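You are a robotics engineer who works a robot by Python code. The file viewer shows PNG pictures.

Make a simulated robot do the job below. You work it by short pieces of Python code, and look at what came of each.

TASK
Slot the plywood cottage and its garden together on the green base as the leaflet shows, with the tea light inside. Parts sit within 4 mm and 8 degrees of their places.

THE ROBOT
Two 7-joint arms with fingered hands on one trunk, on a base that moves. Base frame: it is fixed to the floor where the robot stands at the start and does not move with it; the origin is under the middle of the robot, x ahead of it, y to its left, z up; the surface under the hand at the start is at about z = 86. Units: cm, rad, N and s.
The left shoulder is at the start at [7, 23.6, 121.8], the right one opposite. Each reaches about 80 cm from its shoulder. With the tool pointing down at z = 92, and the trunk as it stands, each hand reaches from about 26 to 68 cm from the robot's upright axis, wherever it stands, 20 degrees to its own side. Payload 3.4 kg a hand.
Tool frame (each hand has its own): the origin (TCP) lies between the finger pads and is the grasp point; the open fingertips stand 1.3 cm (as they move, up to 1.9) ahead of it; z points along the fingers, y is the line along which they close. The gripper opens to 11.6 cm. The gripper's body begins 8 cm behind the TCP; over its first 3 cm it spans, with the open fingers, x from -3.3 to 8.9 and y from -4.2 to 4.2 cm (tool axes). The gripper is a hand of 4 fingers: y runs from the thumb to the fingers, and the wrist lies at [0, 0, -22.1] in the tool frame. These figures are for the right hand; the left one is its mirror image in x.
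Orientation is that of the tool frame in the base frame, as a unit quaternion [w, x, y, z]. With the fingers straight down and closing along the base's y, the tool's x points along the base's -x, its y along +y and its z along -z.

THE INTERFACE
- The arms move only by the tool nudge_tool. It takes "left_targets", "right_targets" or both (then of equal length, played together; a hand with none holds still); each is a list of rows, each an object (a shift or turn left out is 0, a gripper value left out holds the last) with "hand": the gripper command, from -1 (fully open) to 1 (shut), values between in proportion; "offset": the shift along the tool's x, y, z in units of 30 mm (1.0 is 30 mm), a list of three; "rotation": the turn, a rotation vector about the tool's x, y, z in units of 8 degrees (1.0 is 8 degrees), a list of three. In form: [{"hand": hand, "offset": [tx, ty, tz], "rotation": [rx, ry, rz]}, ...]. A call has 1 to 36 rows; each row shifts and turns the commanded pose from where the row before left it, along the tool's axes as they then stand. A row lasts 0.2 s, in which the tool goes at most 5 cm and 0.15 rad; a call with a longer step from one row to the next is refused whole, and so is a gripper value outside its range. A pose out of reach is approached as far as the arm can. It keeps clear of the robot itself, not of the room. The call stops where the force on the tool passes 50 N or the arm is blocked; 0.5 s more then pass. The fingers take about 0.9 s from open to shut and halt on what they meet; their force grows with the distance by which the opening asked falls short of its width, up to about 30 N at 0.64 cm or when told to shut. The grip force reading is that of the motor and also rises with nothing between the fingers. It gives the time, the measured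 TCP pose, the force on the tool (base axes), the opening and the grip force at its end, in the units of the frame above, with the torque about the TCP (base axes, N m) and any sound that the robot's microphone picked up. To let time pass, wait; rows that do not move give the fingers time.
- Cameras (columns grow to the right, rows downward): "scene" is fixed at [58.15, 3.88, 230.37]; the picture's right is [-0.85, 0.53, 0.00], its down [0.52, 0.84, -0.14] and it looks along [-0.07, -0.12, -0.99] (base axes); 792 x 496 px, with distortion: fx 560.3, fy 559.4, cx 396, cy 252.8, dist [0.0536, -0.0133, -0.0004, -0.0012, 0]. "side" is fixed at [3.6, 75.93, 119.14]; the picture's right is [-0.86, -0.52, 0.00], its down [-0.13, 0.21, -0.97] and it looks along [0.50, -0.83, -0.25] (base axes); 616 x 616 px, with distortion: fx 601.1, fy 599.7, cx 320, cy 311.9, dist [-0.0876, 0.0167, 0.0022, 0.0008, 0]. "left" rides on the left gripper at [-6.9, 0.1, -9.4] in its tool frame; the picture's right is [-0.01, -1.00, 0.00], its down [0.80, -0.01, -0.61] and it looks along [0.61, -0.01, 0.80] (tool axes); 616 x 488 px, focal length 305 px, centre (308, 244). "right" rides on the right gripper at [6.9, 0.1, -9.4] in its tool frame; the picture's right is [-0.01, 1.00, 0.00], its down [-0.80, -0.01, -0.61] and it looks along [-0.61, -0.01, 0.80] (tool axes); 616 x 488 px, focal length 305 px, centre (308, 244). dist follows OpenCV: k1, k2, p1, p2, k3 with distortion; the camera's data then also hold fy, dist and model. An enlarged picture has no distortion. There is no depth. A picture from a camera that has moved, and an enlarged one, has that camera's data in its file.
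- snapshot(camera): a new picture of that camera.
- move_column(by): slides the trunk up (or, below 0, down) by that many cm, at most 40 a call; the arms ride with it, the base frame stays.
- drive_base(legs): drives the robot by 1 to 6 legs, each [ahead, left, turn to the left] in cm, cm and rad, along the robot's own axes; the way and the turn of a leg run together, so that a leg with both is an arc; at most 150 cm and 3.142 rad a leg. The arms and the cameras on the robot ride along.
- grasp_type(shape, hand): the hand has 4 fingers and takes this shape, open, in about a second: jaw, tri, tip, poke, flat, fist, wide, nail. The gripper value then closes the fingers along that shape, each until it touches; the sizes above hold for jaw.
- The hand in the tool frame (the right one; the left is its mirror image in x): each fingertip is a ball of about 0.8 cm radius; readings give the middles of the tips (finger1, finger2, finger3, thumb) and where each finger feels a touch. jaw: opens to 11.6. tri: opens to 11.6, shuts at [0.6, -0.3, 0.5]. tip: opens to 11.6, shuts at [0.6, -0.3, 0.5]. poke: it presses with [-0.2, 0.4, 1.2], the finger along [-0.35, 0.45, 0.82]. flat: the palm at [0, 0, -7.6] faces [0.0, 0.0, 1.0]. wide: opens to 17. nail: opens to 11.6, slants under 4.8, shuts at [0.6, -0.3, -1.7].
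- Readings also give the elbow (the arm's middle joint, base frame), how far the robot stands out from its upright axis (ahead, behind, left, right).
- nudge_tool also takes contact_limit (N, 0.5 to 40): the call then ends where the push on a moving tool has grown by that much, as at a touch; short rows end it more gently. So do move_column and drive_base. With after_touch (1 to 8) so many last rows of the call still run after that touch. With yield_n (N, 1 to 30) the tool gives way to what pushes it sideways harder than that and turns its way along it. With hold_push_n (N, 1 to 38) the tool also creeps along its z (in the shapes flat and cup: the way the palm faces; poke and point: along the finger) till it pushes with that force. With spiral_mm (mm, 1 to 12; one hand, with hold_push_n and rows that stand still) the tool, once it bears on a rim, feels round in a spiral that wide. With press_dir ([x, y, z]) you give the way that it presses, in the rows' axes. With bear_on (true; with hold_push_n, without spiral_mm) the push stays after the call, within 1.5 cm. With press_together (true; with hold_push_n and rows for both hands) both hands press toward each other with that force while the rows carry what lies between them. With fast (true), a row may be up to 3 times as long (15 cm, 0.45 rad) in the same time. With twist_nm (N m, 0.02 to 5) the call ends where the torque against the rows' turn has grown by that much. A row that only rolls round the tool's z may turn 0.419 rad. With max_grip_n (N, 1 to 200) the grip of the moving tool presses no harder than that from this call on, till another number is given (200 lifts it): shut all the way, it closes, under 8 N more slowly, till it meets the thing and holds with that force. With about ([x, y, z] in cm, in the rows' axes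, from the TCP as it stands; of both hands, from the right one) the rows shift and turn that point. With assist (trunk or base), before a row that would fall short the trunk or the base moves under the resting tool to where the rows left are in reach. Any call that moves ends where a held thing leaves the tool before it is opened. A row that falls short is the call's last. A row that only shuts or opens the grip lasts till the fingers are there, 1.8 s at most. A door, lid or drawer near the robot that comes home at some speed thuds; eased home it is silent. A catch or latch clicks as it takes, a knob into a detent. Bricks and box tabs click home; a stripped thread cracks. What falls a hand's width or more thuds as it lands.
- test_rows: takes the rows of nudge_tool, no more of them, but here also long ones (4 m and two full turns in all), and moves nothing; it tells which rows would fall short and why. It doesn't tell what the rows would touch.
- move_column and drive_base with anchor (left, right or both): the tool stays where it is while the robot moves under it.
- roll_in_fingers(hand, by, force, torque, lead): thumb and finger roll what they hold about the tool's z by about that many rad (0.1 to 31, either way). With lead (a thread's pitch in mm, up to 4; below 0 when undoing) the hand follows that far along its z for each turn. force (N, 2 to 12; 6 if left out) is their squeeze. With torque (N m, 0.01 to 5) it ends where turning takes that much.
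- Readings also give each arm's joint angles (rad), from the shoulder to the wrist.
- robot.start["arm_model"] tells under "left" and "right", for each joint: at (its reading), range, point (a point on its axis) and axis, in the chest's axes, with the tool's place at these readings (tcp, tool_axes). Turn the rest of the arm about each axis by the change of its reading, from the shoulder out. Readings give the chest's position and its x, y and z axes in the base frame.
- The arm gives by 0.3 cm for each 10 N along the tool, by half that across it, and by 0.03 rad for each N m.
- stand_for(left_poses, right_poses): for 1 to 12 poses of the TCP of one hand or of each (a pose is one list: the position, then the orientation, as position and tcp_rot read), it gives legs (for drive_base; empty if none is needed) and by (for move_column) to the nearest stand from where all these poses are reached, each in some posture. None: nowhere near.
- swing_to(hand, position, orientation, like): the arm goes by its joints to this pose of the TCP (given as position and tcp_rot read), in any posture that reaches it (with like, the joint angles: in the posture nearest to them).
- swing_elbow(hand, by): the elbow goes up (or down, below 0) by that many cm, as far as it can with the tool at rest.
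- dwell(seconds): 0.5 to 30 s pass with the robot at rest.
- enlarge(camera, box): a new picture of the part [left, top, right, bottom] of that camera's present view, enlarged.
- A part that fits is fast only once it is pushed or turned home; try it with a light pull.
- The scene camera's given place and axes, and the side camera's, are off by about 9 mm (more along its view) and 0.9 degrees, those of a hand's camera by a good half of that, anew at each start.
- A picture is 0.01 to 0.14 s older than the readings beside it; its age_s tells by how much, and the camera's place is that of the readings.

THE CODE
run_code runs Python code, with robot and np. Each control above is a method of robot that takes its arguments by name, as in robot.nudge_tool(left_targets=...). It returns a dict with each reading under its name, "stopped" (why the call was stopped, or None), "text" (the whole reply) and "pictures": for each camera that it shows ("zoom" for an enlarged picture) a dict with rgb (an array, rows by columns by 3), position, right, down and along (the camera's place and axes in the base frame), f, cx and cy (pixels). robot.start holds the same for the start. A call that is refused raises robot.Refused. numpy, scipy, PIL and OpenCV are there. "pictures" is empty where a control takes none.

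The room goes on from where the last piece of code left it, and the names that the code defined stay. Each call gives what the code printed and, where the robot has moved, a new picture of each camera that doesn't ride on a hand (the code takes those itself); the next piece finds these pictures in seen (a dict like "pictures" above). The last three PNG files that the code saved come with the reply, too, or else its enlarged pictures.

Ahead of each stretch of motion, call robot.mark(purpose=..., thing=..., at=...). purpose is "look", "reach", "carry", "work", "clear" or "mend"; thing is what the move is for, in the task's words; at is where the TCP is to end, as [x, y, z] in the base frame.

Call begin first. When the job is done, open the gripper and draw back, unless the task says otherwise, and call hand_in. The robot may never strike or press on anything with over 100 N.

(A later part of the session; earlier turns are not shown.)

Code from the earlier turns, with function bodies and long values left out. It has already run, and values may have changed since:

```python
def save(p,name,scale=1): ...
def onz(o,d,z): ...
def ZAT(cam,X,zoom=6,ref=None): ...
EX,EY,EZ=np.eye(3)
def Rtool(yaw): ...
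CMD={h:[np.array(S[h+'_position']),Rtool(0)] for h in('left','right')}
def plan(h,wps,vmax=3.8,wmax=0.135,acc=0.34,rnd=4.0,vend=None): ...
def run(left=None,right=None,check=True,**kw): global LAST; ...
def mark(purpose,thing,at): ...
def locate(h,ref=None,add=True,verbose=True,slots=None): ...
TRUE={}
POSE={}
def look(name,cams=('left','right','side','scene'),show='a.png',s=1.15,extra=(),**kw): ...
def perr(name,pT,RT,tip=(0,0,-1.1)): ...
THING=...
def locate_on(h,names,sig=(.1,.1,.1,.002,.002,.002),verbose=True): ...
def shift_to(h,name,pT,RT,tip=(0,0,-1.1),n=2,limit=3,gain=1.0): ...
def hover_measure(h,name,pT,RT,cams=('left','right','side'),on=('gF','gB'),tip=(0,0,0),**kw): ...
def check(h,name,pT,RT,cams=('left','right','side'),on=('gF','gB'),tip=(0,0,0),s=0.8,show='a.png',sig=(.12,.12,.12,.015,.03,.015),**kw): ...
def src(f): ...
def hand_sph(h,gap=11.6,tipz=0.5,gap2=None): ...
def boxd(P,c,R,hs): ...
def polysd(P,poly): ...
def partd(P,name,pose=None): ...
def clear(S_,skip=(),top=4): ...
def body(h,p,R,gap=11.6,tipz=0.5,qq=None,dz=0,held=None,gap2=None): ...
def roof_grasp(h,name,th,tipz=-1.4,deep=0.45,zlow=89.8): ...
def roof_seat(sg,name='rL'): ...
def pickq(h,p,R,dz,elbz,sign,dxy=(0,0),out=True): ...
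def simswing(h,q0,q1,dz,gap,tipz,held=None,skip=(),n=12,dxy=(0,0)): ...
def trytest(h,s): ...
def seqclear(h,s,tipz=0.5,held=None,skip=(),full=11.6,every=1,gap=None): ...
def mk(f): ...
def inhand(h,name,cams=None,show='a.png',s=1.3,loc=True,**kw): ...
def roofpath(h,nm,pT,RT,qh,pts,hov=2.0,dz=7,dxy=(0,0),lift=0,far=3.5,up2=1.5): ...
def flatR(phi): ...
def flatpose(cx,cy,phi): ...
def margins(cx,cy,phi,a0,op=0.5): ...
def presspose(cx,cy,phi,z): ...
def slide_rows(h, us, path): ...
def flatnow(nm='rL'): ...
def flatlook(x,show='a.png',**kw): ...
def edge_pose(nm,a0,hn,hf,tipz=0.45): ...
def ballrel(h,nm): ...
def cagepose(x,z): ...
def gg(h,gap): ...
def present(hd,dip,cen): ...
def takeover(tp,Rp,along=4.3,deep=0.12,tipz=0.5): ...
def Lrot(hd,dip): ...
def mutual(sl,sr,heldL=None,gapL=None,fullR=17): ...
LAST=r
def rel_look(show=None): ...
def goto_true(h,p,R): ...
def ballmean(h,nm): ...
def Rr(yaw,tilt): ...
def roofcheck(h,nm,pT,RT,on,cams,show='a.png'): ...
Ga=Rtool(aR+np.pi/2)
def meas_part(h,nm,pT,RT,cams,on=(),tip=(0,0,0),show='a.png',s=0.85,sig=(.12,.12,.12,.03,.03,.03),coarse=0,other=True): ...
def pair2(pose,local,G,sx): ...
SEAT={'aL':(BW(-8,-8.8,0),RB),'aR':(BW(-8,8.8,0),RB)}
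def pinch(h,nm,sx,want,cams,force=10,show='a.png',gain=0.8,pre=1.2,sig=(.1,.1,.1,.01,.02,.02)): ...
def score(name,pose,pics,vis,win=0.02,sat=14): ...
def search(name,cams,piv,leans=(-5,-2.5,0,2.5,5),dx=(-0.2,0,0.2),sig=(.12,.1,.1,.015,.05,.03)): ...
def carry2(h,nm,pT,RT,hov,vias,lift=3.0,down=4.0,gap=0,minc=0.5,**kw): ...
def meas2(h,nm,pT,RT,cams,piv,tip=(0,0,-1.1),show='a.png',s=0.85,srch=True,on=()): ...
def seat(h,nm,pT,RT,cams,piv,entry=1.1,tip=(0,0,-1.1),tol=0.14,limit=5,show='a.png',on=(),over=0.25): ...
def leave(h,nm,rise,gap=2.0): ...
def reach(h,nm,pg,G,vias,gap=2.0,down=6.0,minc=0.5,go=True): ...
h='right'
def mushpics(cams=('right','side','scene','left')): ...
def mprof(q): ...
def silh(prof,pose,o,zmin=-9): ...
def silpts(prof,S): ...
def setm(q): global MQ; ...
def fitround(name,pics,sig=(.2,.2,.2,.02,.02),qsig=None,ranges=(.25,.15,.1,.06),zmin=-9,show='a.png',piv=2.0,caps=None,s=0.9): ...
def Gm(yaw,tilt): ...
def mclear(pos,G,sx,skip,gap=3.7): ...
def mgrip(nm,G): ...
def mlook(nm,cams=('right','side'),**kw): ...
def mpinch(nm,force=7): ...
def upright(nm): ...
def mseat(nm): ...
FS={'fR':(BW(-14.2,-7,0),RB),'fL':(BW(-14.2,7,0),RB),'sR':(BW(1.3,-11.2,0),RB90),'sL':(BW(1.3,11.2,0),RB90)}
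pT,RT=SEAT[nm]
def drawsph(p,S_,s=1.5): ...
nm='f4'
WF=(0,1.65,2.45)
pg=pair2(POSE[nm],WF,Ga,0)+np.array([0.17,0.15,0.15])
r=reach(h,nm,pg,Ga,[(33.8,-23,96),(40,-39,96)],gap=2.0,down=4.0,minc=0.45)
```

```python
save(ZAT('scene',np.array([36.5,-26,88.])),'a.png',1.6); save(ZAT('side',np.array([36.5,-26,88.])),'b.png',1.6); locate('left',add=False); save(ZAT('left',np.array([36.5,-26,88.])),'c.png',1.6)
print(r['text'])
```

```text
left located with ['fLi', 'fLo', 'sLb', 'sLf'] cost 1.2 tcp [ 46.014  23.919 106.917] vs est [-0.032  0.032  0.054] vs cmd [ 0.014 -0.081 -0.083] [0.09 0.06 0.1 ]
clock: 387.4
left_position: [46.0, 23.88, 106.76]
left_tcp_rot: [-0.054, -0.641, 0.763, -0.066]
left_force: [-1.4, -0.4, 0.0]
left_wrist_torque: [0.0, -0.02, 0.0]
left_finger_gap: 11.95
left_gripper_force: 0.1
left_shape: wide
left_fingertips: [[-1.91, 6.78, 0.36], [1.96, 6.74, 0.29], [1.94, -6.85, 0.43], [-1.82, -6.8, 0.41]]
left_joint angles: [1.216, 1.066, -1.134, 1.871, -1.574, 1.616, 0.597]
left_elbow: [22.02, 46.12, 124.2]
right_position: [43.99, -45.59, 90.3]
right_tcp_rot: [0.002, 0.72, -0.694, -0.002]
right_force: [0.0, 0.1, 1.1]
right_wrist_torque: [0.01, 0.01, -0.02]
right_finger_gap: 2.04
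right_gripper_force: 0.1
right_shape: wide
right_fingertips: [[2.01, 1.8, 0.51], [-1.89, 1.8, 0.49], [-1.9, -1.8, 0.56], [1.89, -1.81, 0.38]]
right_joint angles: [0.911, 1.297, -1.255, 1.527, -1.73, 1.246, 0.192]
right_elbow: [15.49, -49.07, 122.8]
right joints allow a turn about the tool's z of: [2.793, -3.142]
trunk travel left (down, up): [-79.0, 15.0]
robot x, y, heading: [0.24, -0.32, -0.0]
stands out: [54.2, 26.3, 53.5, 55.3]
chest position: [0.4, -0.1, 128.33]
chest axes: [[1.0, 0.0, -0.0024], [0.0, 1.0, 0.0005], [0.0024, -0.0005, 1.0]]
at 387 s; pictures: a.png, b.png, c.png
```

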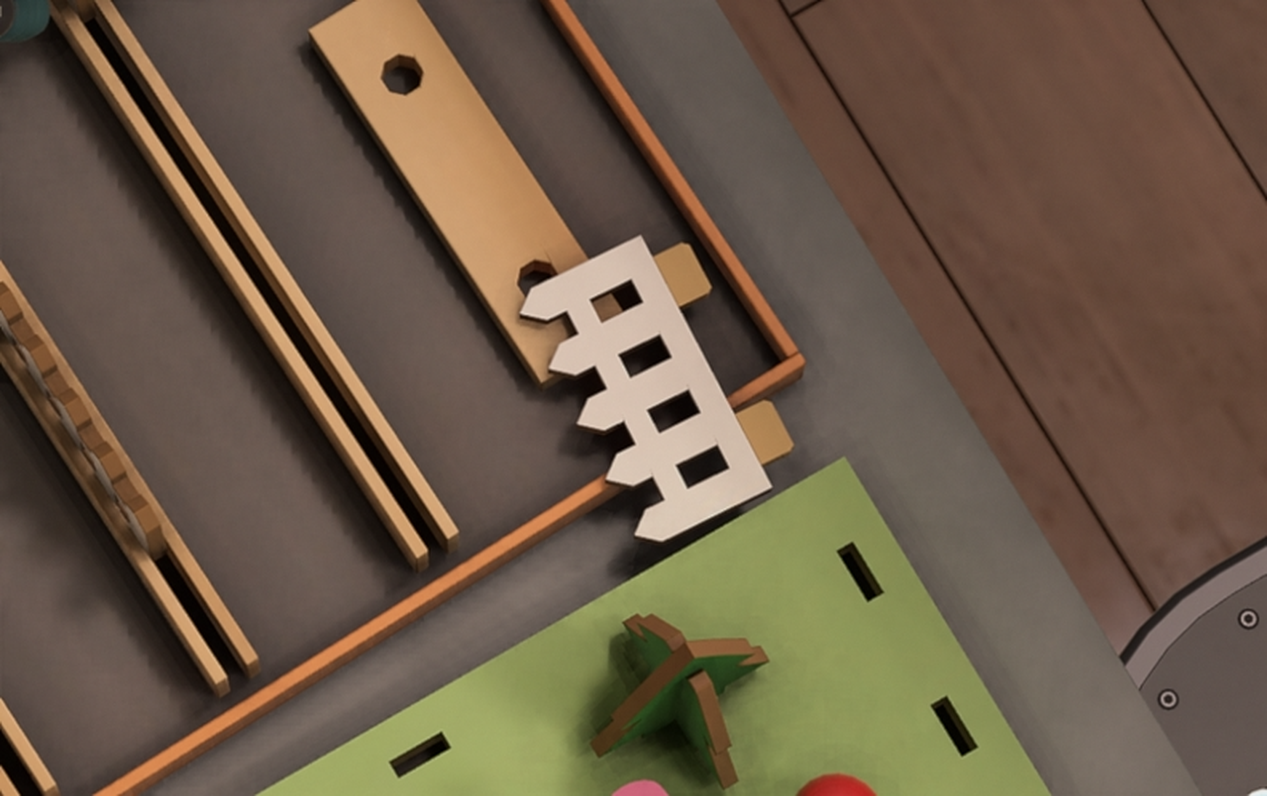

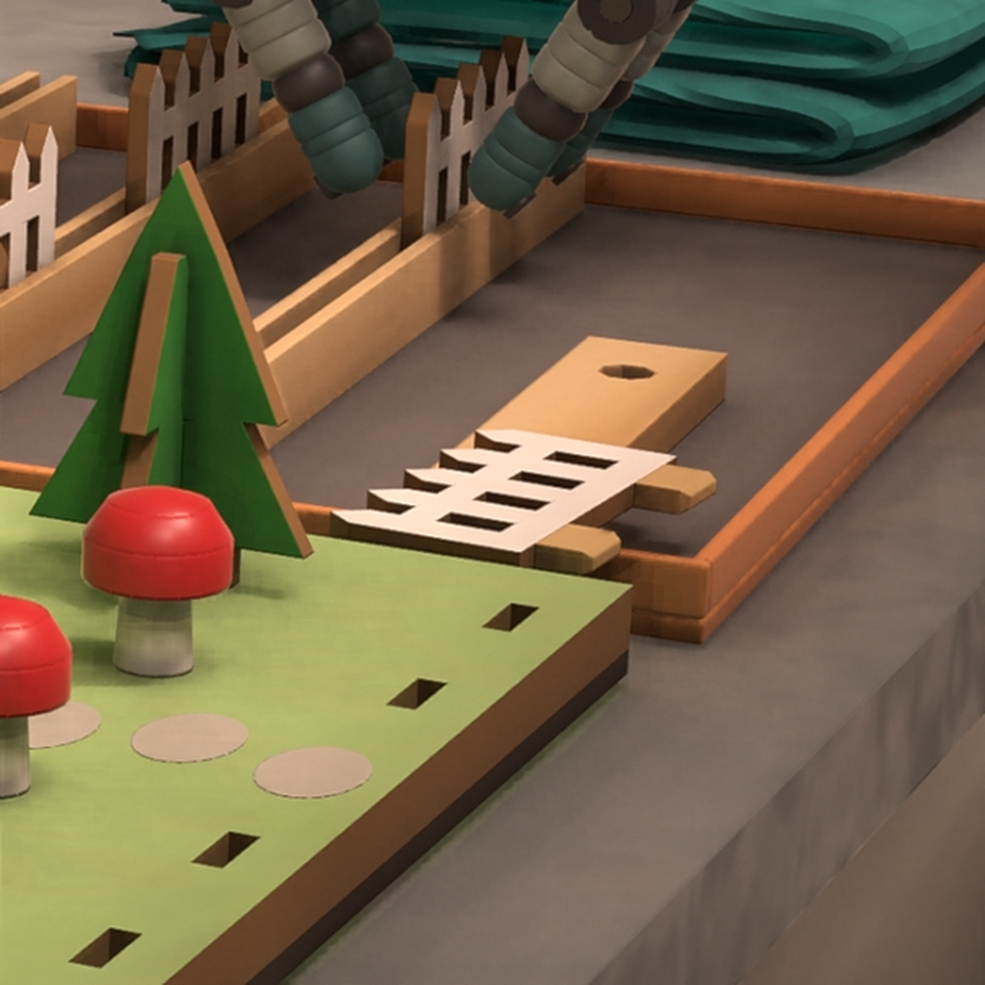

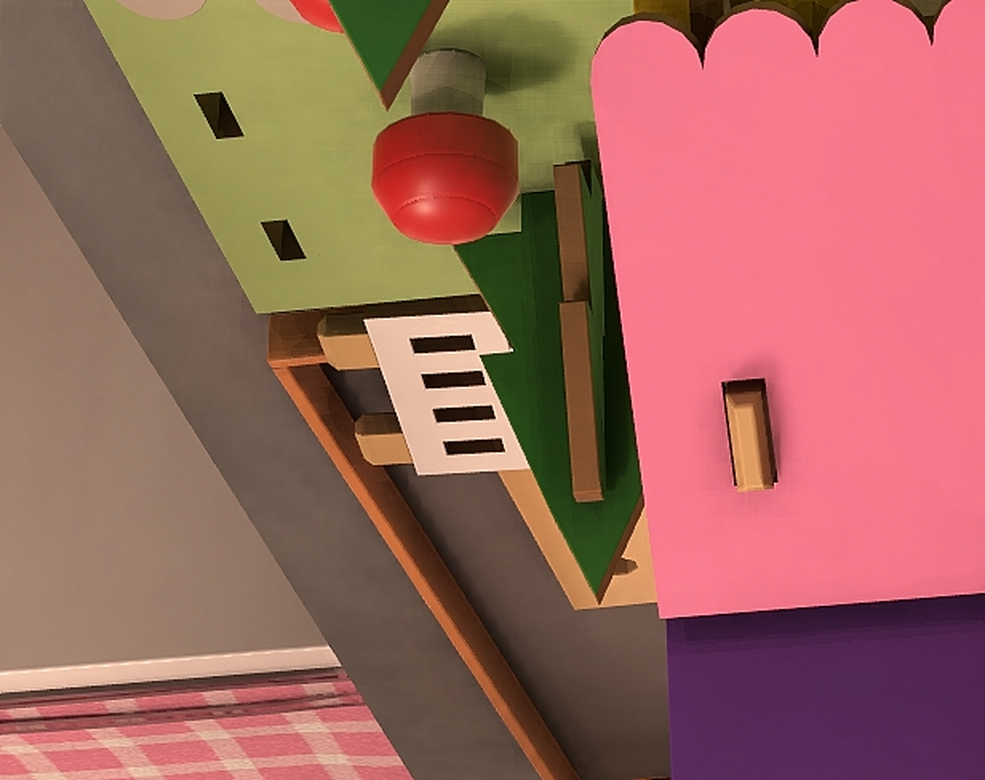

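```python
pz=ZAT('scene',np.array([36.5,-26,88.])); 
A_=[onz(pz,np.array(q)/1.6,88.15) for q in((641,236),(771,489),(520,316),(636,538))] if False else None
def px(p,u,v,z): 
    dvec=p['along']+p['right']*(u-p['cx'])/p['f']+p['down']*(v-p['cy'])/p.get('fy',p['f']); return p['position']+dvec*(z-p['position'][2])/dvec[2]
A_=[px(pz,u/1.6,v/1.6,88.15) for u,v in((641,236),(771,489),(520,316),(636,538))]; print(np.round(A_,2))
ey=A_[1]-A_[0]; ey/=np.linalg.norm(ey); ez=np.cross(ey,EZ); R=np.c_[np.cross(ey,ez),ey,ez]; POSE['f2']=((A_[0]+A_[1])/2-EZ*0.25,R); print(R.round(2))
look('f2',cams=('side','scene','left'),sig=(.2,.2,.2,.03,.03,.03),coarse=0.3,show='c.png',s=0.9); print(POSE['f2'][1].round(3))
r=pinch(h,nm,0,WF,('right','side'),force=12); ballrel(h,nm)
```

```text
[[ 34.04 -29.87  88.15]
 [ 34.61 -21.91  88.15]
 [ 38.08 -29.6   88.15]
 [ 38.51 -22.61  88.15]]
[[ 0.    0.07  1.  ]
 [ 0.    1.   -0.07]
 [-1.    0.    0.  ]]
f2 pos [ 34.32  -25.909  87.836] moved [ 0.056 -0.015 -0.004] [-0.25 -0.32  0.51] sd [0.008 0.014 0.008] [0.21 0.32 0.14] | side 221/222 0.13mm scene 197/314 0.12mm left 131/134 0.10mm
[[ 0.006  0.068  0.998]
 [ 0.009  0.998 -0.068]
 [-1.     0.009  0.006]]
f4 pos [ 44.19  -47.075  87.665] moved [-0.014  0.037  0.008] [-0.02  0.13 -0.02] sd [0.012 0.015 0.015] [0.28 0.39 0.14] | right 150/150 0.08mm side 130/132 0.10mm
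grip point [-0.091  1.666  2.365]
right t=389.3 pos [ 44.17 -45.37  90.3 ] meas-cmd [-0.21  -0.074 -0.384] rot [ 0.08  0.24 -0.14] F [-0.7, -0.6, 0.1] T [0.02, -0.02, 0.02] gap 0.24 gf 12.2
   > right_touch: [[1.93, 0.23, 0.34], [-1.86, 0.19, 0.38], [-1.87, -0.32, 0.35], [1.95, -0.26, 0.48]]
   > right joints allow a turn about the tool's z of: [2.793, -3.142]
[[1.9, 0.84, 0.37], [-1.96, 0.72, 0.35], [-1.88, -0.78, 0.47], [1.92, -0.8, 0.39]]
[(11.55, [-0.1, -0.5, -0.2]), (11.54, [0.1, -0.4, -0.3]), (11.52, [0.1, -0.4, -0.3]), (11.52, [-0.0, -0.5, -0.3])]
f4 pos [ 44.219 -47.072  87.763] moved [-0.003  0.004 -0.001] [ 0.01 -0.15 -0.06] sd [0.009 0.019 0.016] [0.34 0.29 0.14] | right 165/168 0.13mm side 46/47 0.12mm
[ 1.69  -0.024  2.553] [[0.006, -1.0, -0.004], [-1.0, -0.006, 0.019], [-0.019, 0.004, -1.0]]
balls in panel frame [[-0.82, -0.22, 2.2], [-0.72, 3.64, 2.23], [0.77, 3.57, 2.08], [0.82, -0.23, 2.15]]
at 389 s; pictures: scene, side, c.png, a.png
```

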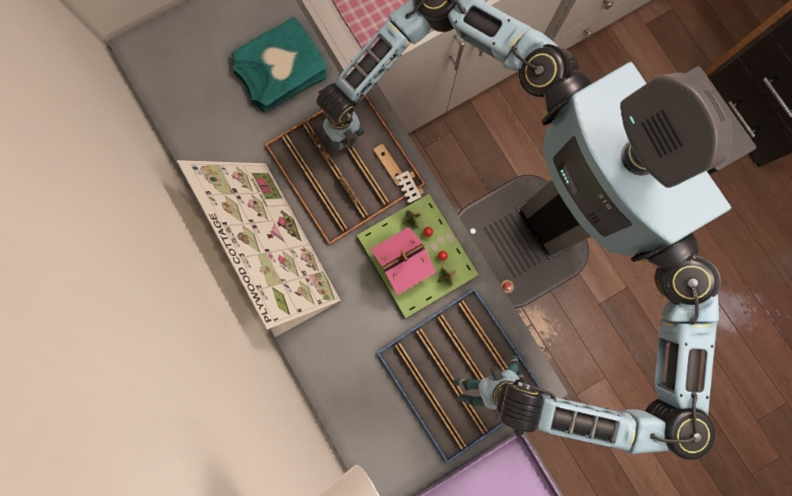

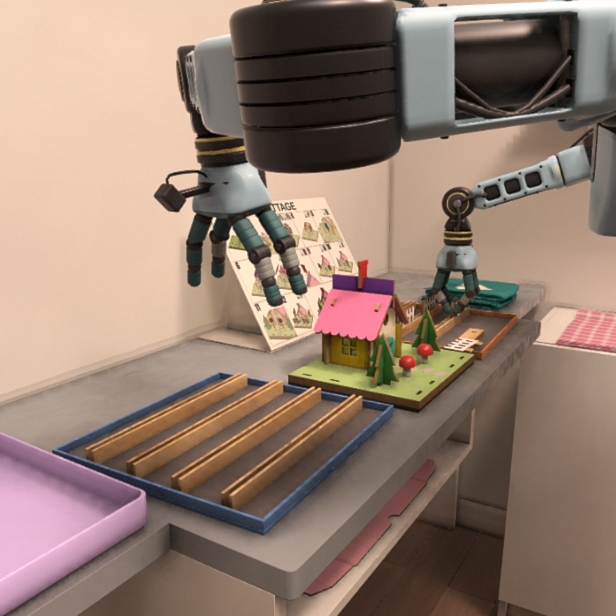

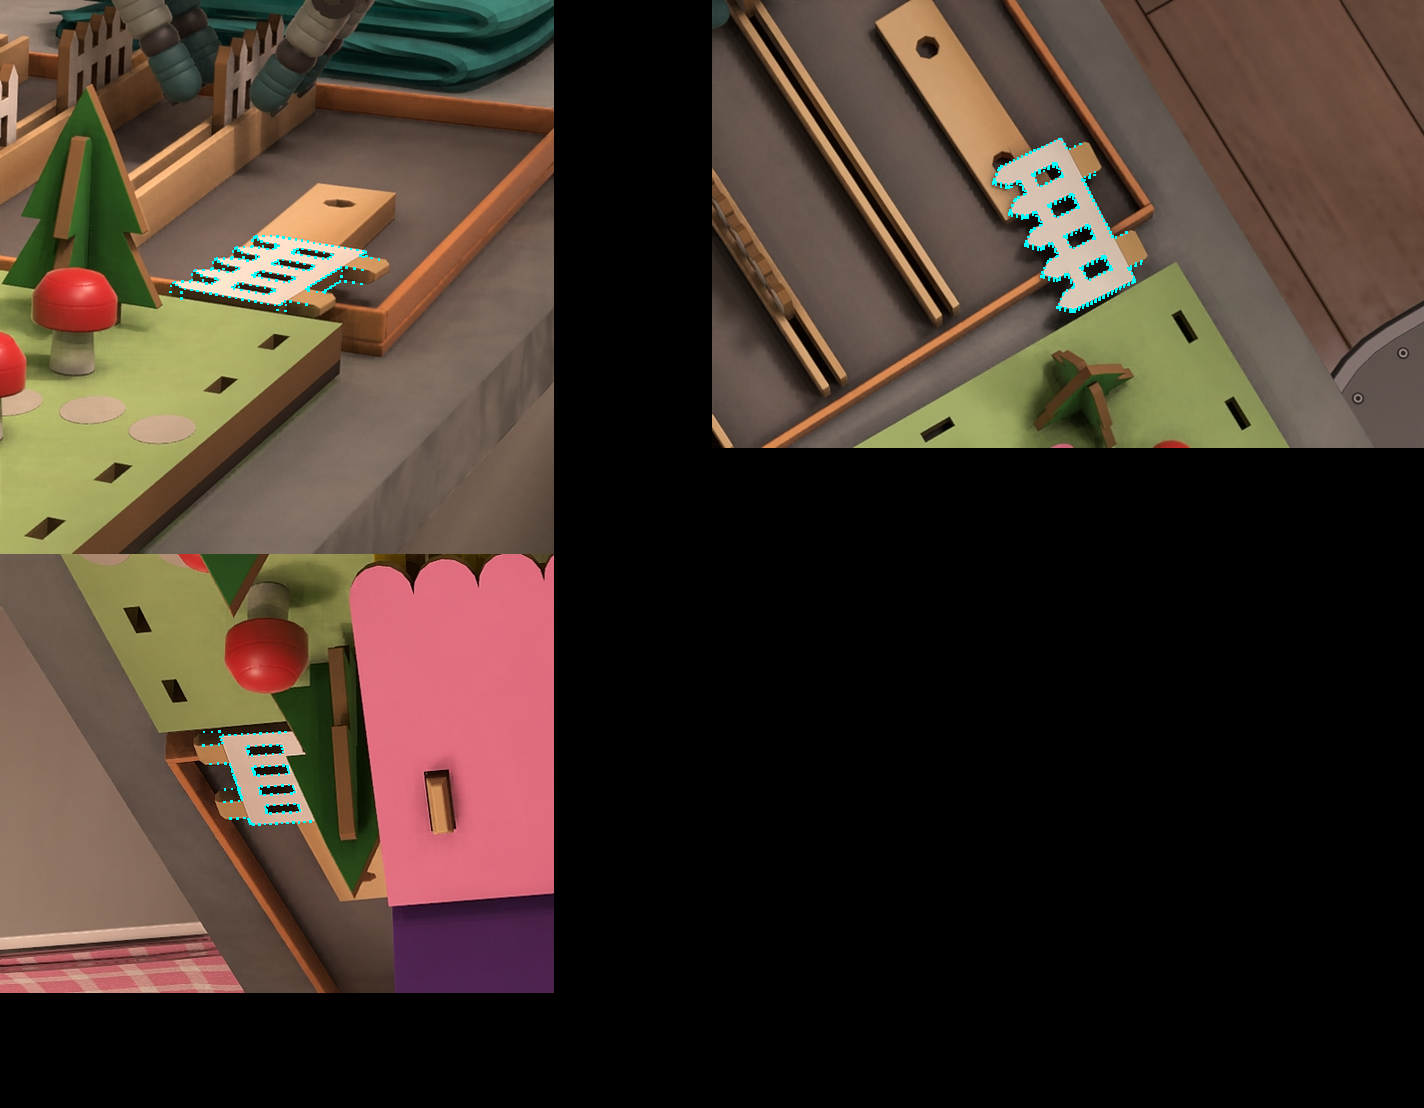

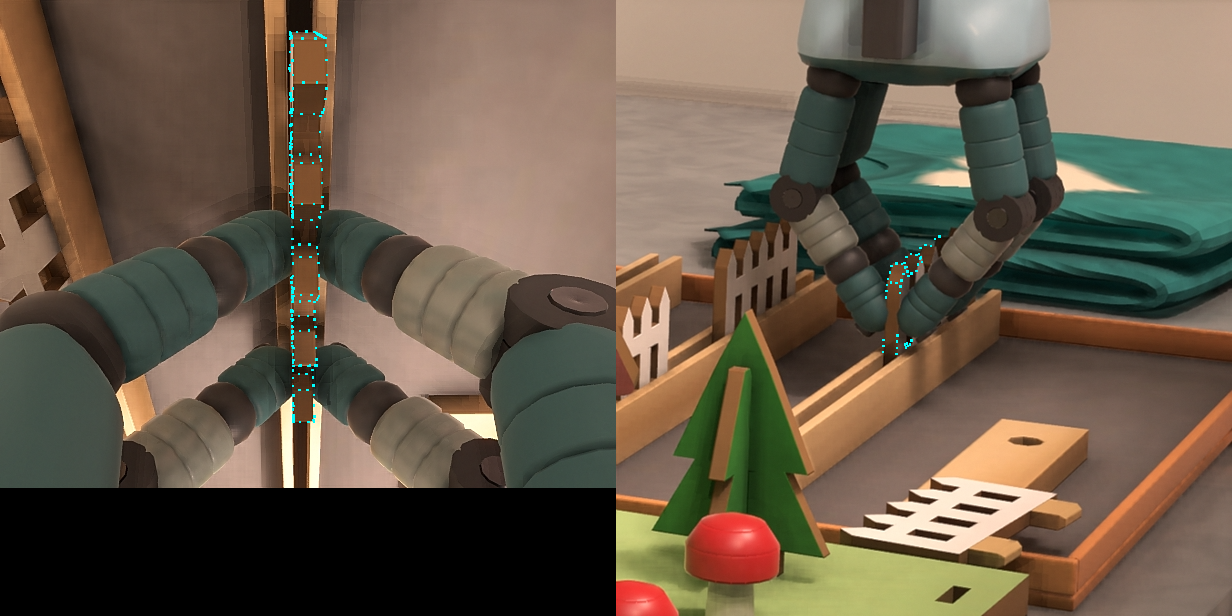

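```python
pT,RT=SEAT[nm]
r=carry2(h,nm,pT,RT,1.8,[(34,-31,97),(33.0,-10,97)],lift=4.0,down=3.0,gap=0.4)
e,a=meas2(h,nm,pT,RT,('right','left','side','scene'),WF); ballrel(h,nm)
```

```text
19 [((1.34, 'bR', 'prox'), 18), ((1.45, 'bR', 'prox'), 17), ((1.87, 'bR', 'prox'), 16), ((2.02, 'table', 'held'), 0), ((2.74, 'bR', 'prox'), 15)]
right t=394.4 pos [33.75 -0.6  92.37] meas-cmd [ 0.053 -0.082  0.081] rot [ 0.09  0.38 -0.25] F [0.0, -0.2, -0.6] T [0.04, -0.04, 0.0] gap 0.23 gf 12.1
   > right_touch: [[1.87, 0.18, 0.4], [-1.83, 0.17, 0.35], [-1.91, -0.28, 0.4], [1.91, -0.28, 0.41]]
   > right joints allow a turn about the tool's z of: [1.92, -4.538]
right located with ['sLf'] cost 0.4 tcp [33.749 -0.464 92.392] vs est [-0.04   0.063  0.001] vs cmd [0.052 0.054 0.102] [ 0.11  0.46 -0.12]
[(11.86, [0.1, 0.6, -1.0]), (11.75, [-0.1, -0.3, -1.0]), (11.67, [-0.1, -0.4, -0.9])]
f4 pos [33.761 -2.137 89.77 ] moved [ 0.032 -0.019 -0.006] [-0.24 -0.74  0.04] sd [0.006 0.012 0.012] [0.24 0.2  0.11] | right 148/172 0.12mm left 85/91 0.15mm side 89/94 0.10mm
f4 error (normal, along, up) [0.075 0.059 1.84 ] deg (roll, lean, yaw) [-0.08  0.26 -1.08]
balls in panel frame [[-0.86, -0.25, 2.26], [-0.83, 3.61, 2.3], [0.67, 3.57, 2.15], [0.78, -0.23, 2.2]]
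at 394 s; pictures: scene, side, a.png
```

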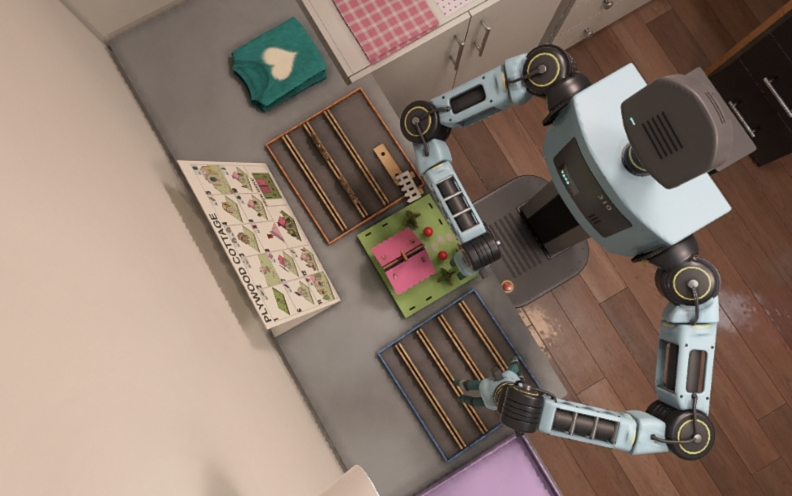

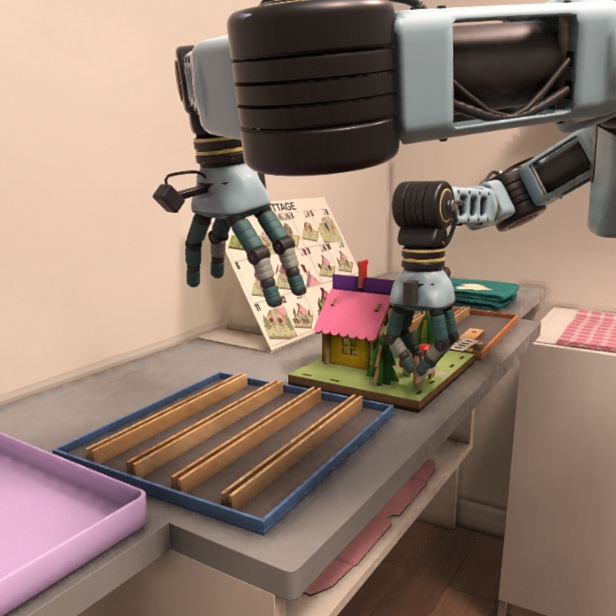

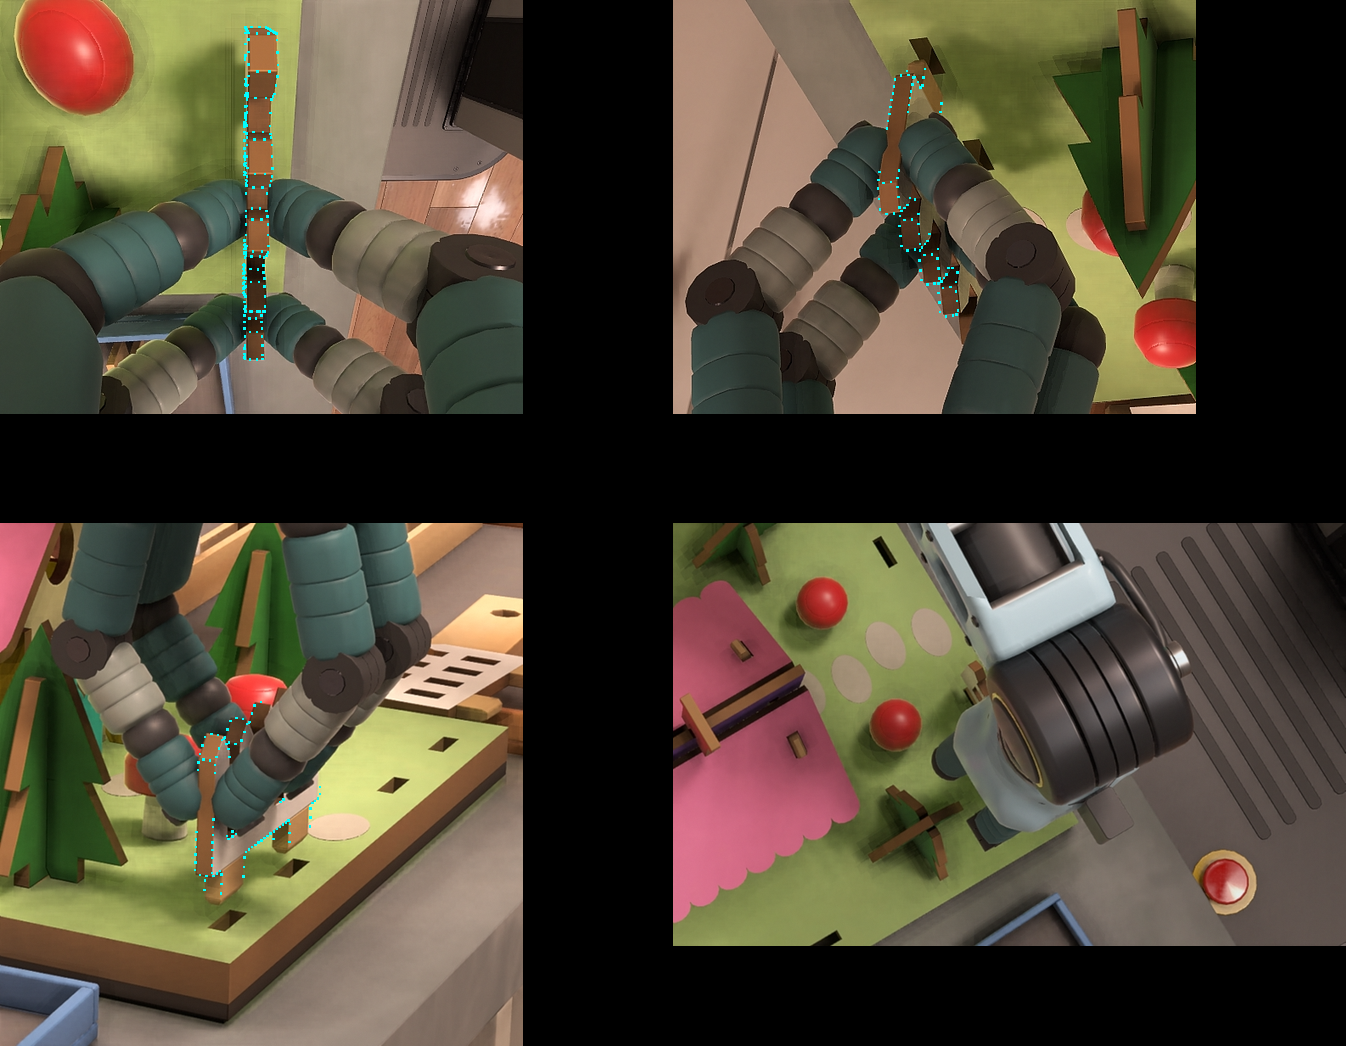

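```python
r=seat(h,nm,pT,RT,('right','left','side'),WF)
t,T=TRUE[h]; print([clear(body(h,t+EZ*dz,T,2.2,0.42),skip=('base',nm),top=1) for dz in(0,1,2)])
```

```text
right t=395.7 pos [33.65 -0.65 91.8 ] meas-cmd [ 0.077 -0.067 -0.001] rot [ 0.26  0.57 -0.36] F [-0.5, 0.0, 0.0] T [0.02, 0.0, 0.0] gap 0.23 gf 11.3
   > right_touch: [[1.92, 0.16, 0.37], [-1.89, 0.23, 0.41], [-1.91, -0.31, 0.41], [1.89, -0.29, 0.41]]
   > right joints allow a turn about the tool's z of: [1.92, -4.538]
right located with [] cost 0.0 tcp [33.712 -0.618 91.861] vs est [0. 0. 0.] vs cmd [ 0.138 -0.035  0.06 ] [ 0.27  0.64 -0.34]
f4 pos [33.71  -2.309 89.279] moved [-0.035 -0.029  0.046] [-0.    0.29  0.56] sd [0.006 0.013 0.013] [0.26 0.18 0.11] | right 173/175 0.12mm left 90/90 0.08mm side 90/91 0.10mm
f4 error (normal, along, up) [ 0.02  -0.108  1.349] deg (roll, lean, yaw) [0.17 0.48 0.33]
right t=398.6 pos [33.47 -0.55 90.54] meas-cmd [-0.062 -0.085  0.343] rot [ 0.36  0.31 -0.19] F [0.3, -0.7, 1.6] T [-0.08, -0.04, 0.0] gap 0.18 gf 12.3
STOPPED: stopped in row 10 (right hand): the force on the tool changed by as much as was asked; the commanded pose now lies on the row's line, as far along as the tool got
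   > right_touch: [[1.9, 0.17, 0.45], [-1.85, 0.23, 0.39], [-1.91, -0.37, 0.32], [1.87, -0.27, 0.46]]
   > right joints allow a turn about the tool's z of: [2.094, -4.538]
   > stopped in row 10 (right hand): the force on the tool changed by as much as was asked; the commanded pose now lies on the row's line, as far along as the tool got
right located with [] cost 0.0 tcp [33.579 -0.527 90.598] vs est [0. 0. 0.] vs cmd [ 0.047 -0.063  0.401] [ 0.33  0.35 -0.1 ]
f4 pos [33.657 -2.196 87.971] moved [ 0.051  0.035 -0.049] [-0.31  0.1  -0.7 ] sd [0.007 0.013 0.014] [0.27 0.23 0.12] | right 137/166 0.14mm left 70/80 0.18mm side 80/83 0.14mm
f4 error (normal, along, up) [-0.023  0.002  0.041] deg (roll, lean, yaw) [-0.26 -0.18 -0.45]
[[(0.64, 'bR', 'prox')], [(0.89, 'bR', 'prox')], [(1.19, 'bR', 'prox')]]
at 399 s; pictures: scene, side, a.png
```

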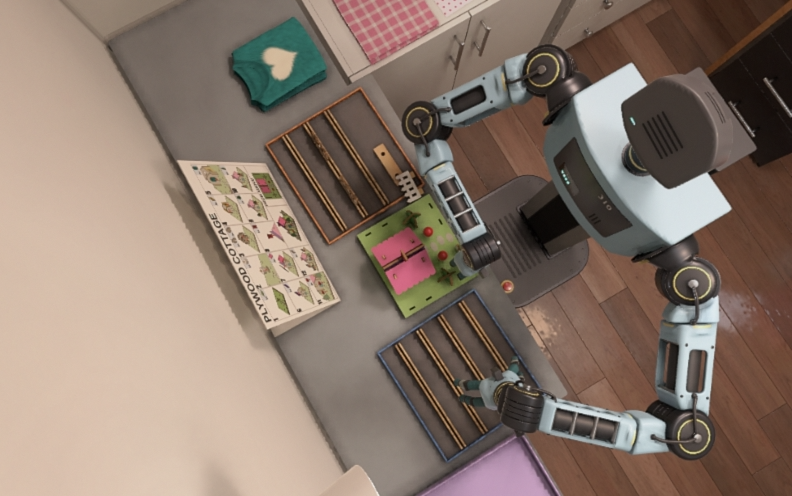

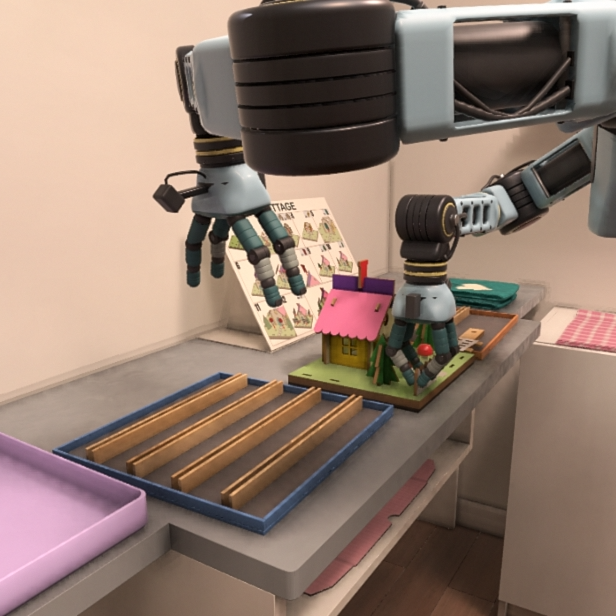

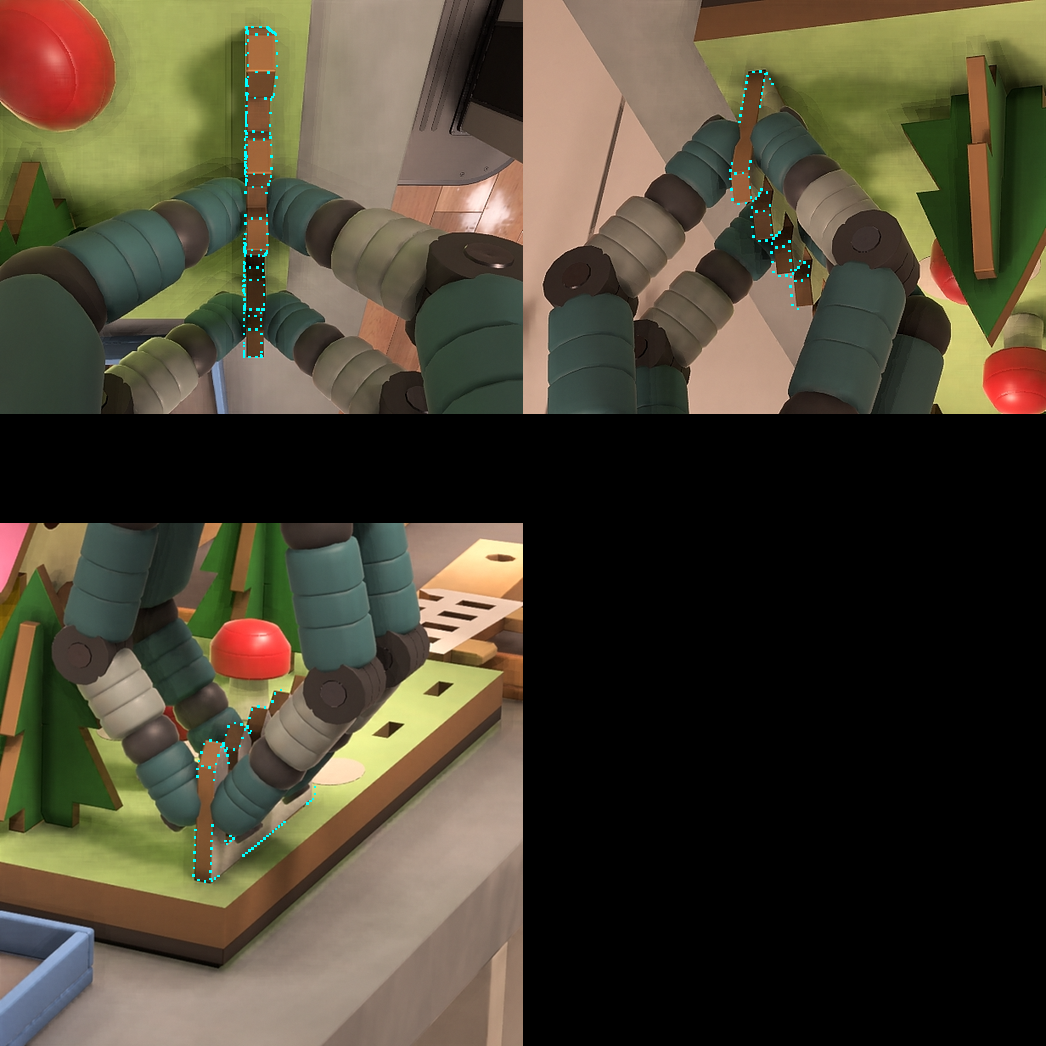

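```python
def leave2(h,nm,rise,gap=2.0,dirn=EZ,purpose='clear',thing=None):
    f=LAST[h+'_force'][2]; c=TRUE[h][0]-EZ*0.02*max(0,f); C=CMD[h][1]; CMD[h][0]=c
    mark(purpose,thing or THING[nm],c+dirn*rise); r=run(**{h:[(c,C,gg(h,gap))]}); tp_=np.array(r[h+'_fingertips']); g_=[tp_[0,1]-tp_[3,1]-1.6,tp_[1,1]-tp_[2,1]-1.6]; print('tip gaps',np.round(g_,2),r[h+'_touch'] if h+'_touch' in r else '')
    if min(g_)<gap-0.45: print('NOT OPEN'); return None
    return run(**{h:plan(h,[(c+dirn*rise,C,gg(h,gap))],vmax=2.6)})
r=leave2(h,nm,3.5,gap=2.0)
locate(h,add=False); look(nm,show='a.png',s=0.85,sig=(.1,.1,.05,.02,.03,.02),coarse=0,ranges=(.12,.08,.05)); perr(nm,*SEAT[nm],tip=(0,0,0))
```

```text
right t=399.6 pos [33.52 -0.62 90.49] meas-cmd [-0.059 -0.093 -0.076] rot [ 0.52  0.32 -0.19] F [1.3, 0.4, -0.2] T [-0.02, 0.01, 0.02] gap 2.11 gf 0.0
   > left_mean force: [-0.04, 0.04, 0.35]
   > right_mean force: [0.33, 0.12, 0.9]
   > right joints allow a turn about the tool's z of: [2.094, -4.538]
tip gaps [1.97 2.01] 
right t=401.1 pos [33.59 -0.63 93.92] meas-cmd [ 0.011 -0.103 -0.146] rot [ 0.52  0.32 -0.19] F [-0.4, -0.5, 0.1] T [0.01, 0.03, 0.0] gap 2.12 gf 0.0
   > right joints allow a turn about the tool's z of: [1.745, -4.538]
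right located with ['sLf'] cost 0.2 tcp [33.581 -0.552 93.993] vs est [ 0.026 -0.036  0.001] vs cmd [ 0.002 -0.025 -0.073] [ 0.47  0.4  -0.1 ]
f4 pos [33.675 -2.2   87.972] moved [ 0.018 -0.004  0.001] [-0.02  0.01  0.37] sd [0.005 0.013 0.012] [0.31 0.21 0.11] | left 108/132 0.14mm right 209/218 0.11mm side 186/186 0.08mm scene 5/6 0.24mm
f4 error (normal, along, up) [-0.006 -0.003  0.042] deg (roll, lean, yaw) [-0.27 -0.17 -0.08]
at 401 s; pictures: scene, side, a.png
```

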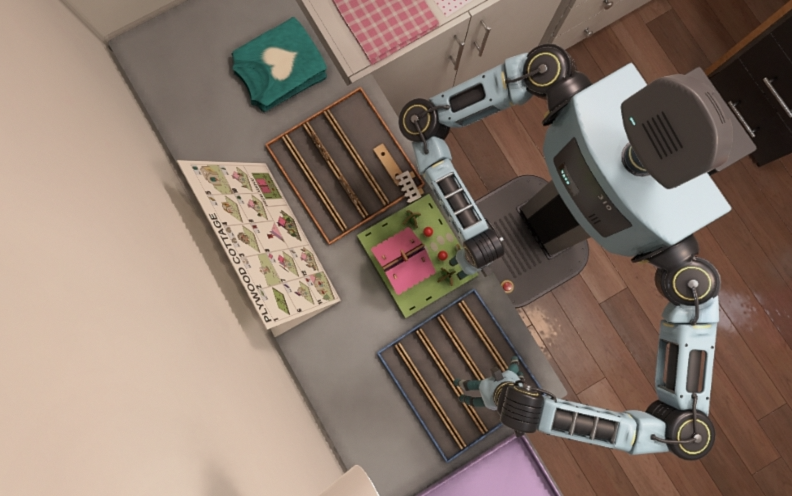

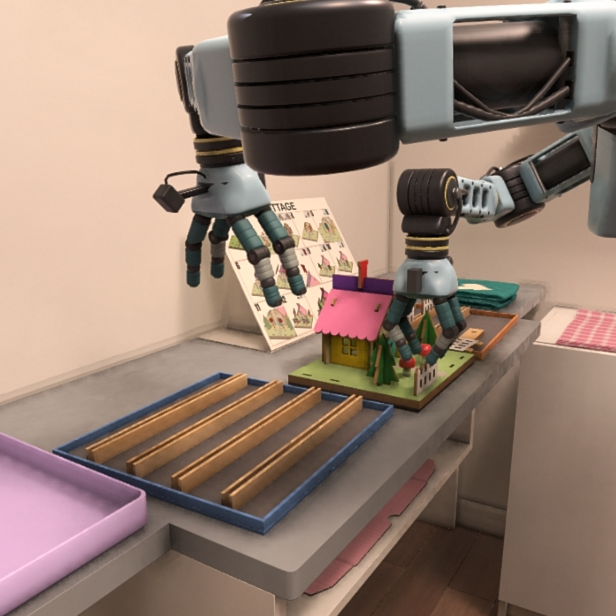

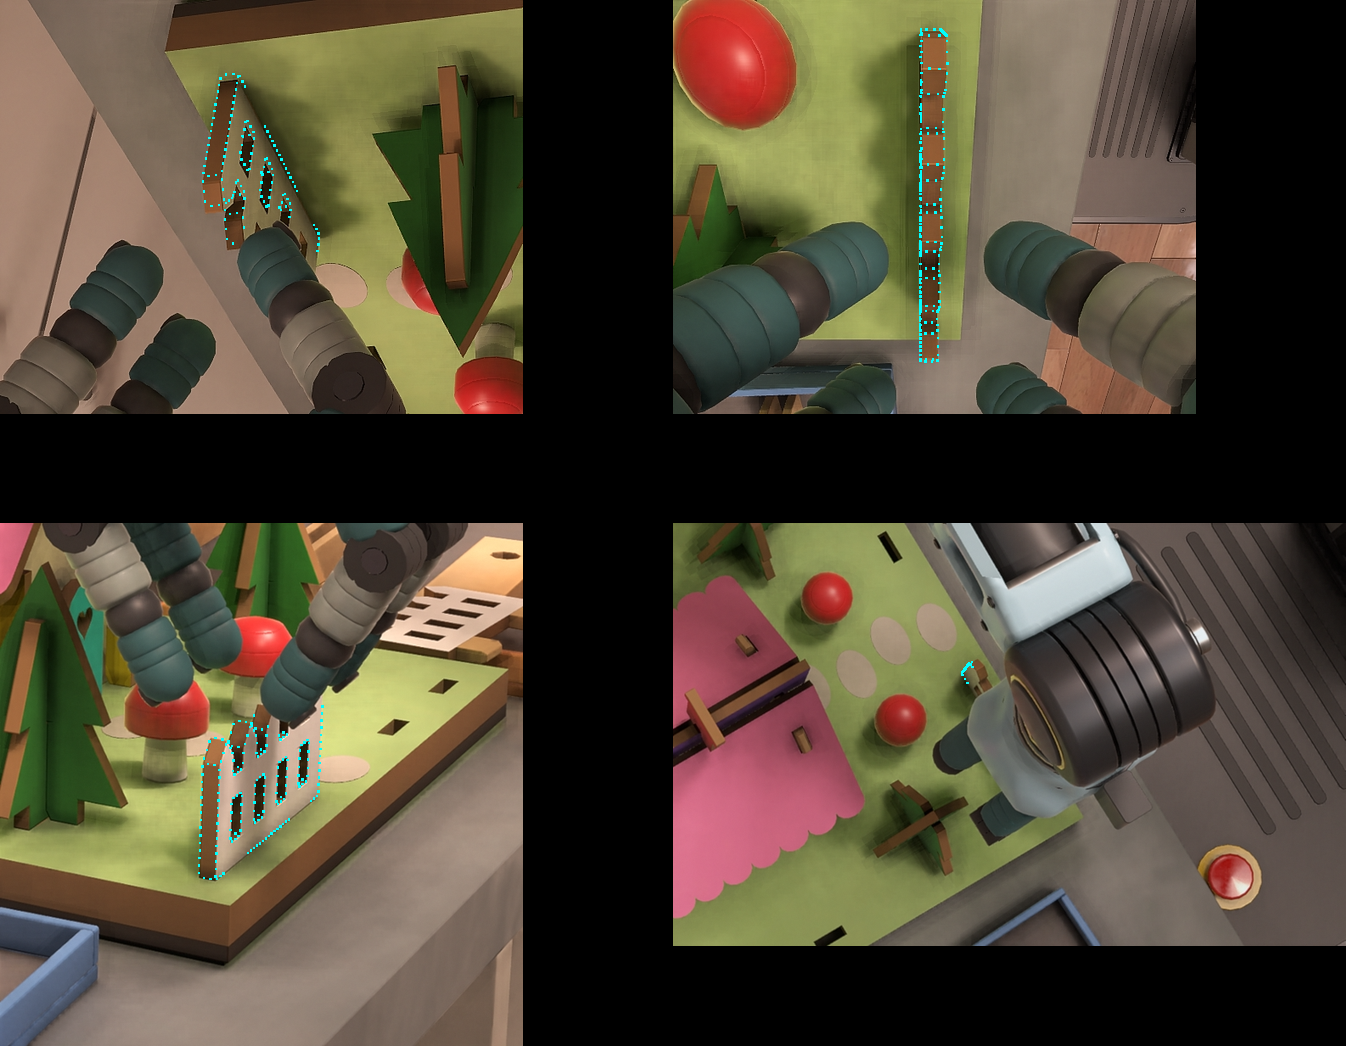

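```python
def eclear(p,R,G,sx,hh=2.5,skip=(),gap=9.4,dzs=(0,1,2,3,5,7,9),up=EZ):
    q=p+R[:,2]*hh-G@np.array([sx*1.9,0,0.42]); out=[]
    for dz in dzs:
        out.append(clear(body('right',q+up*dz,G,gap,0.42),skip=skip,top=1)[0])
        out.append(clear(body('right',q+up*dz,G,7.6 if sx==1 else 0,0.42,gap2=0 if sx==1 else 7.6),skip=skip,top=1)[0])
    return min(out)
print('sL',eclear(*FS['sL'],Rtool(np.radians(90)),1,skip=('base',)),'sR',eclear(*FS['sR'],Rtool(np.radians(270)),1,skip=('base',)))
Ge=Rtool(np.radians(182.25))
for k in('f1','f3'):
    look(k,cams=('side','scene'),show=None,sig=(.05,.1,.02,.003,.02,.004),coarse=0,ranges=(.12,.08,.05)); print(k,eclear(*POSE[k],Ge,1,skip=(k,)))
nm='f3'; WE=(0,0,2.5); pg=pair2(POSE[nm],WE,Ge,1)+np.array([0.2,0.17,0.25]); print(pg)
reach(h,nm,pg,Ge,[((32.5,-6,97.5),Rtool(np.radians(95))),((34,-24,98.5),Rtool(np.radians(130)))],gap=9.5,down=4.0,minc=0.45,go=False)
```

```text
sL (1.87, 'bR', 'distal') sR (1.22, 'railR1', 'distal')
f1 pos [ 50.142 -32.841  87.657] moved [-0.013 -0.009 -0.008] [ 0.03  0.29 -0.05] sd [0.013 0.024 0.015] [0.16 0.46 0.16] | side 24/24 0.07mm scene 175/205 0.14mm
f1 (0.84, 'railR1', 'distal')
f3 pos [ 50.689 -46.843  87.672] moved [ 0.009 -0.008 -0.008] [-0.   -0.09 -0.02] sd [0.011 0.022 0.014] [0.16 0.4  0.14] | side 101/105 0.12mm scene 218/254 0.09mm
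f3 (0.85, 'railR1', 'distal')
[ 48.993 -46.748  90.842]
19 [((0.56, 'f3', 'distal'), 18), ((0.57, 'f3', 'distal'), 17), ((0.85, 'f3', 'distal'), 16), ((1.65, 'f4', 'distal'), 0)]
every row is in reach
at 401 s; pictures: scene, side, 3334_zoom.png, 3336_zoom.png, 3338_zoom.png
```

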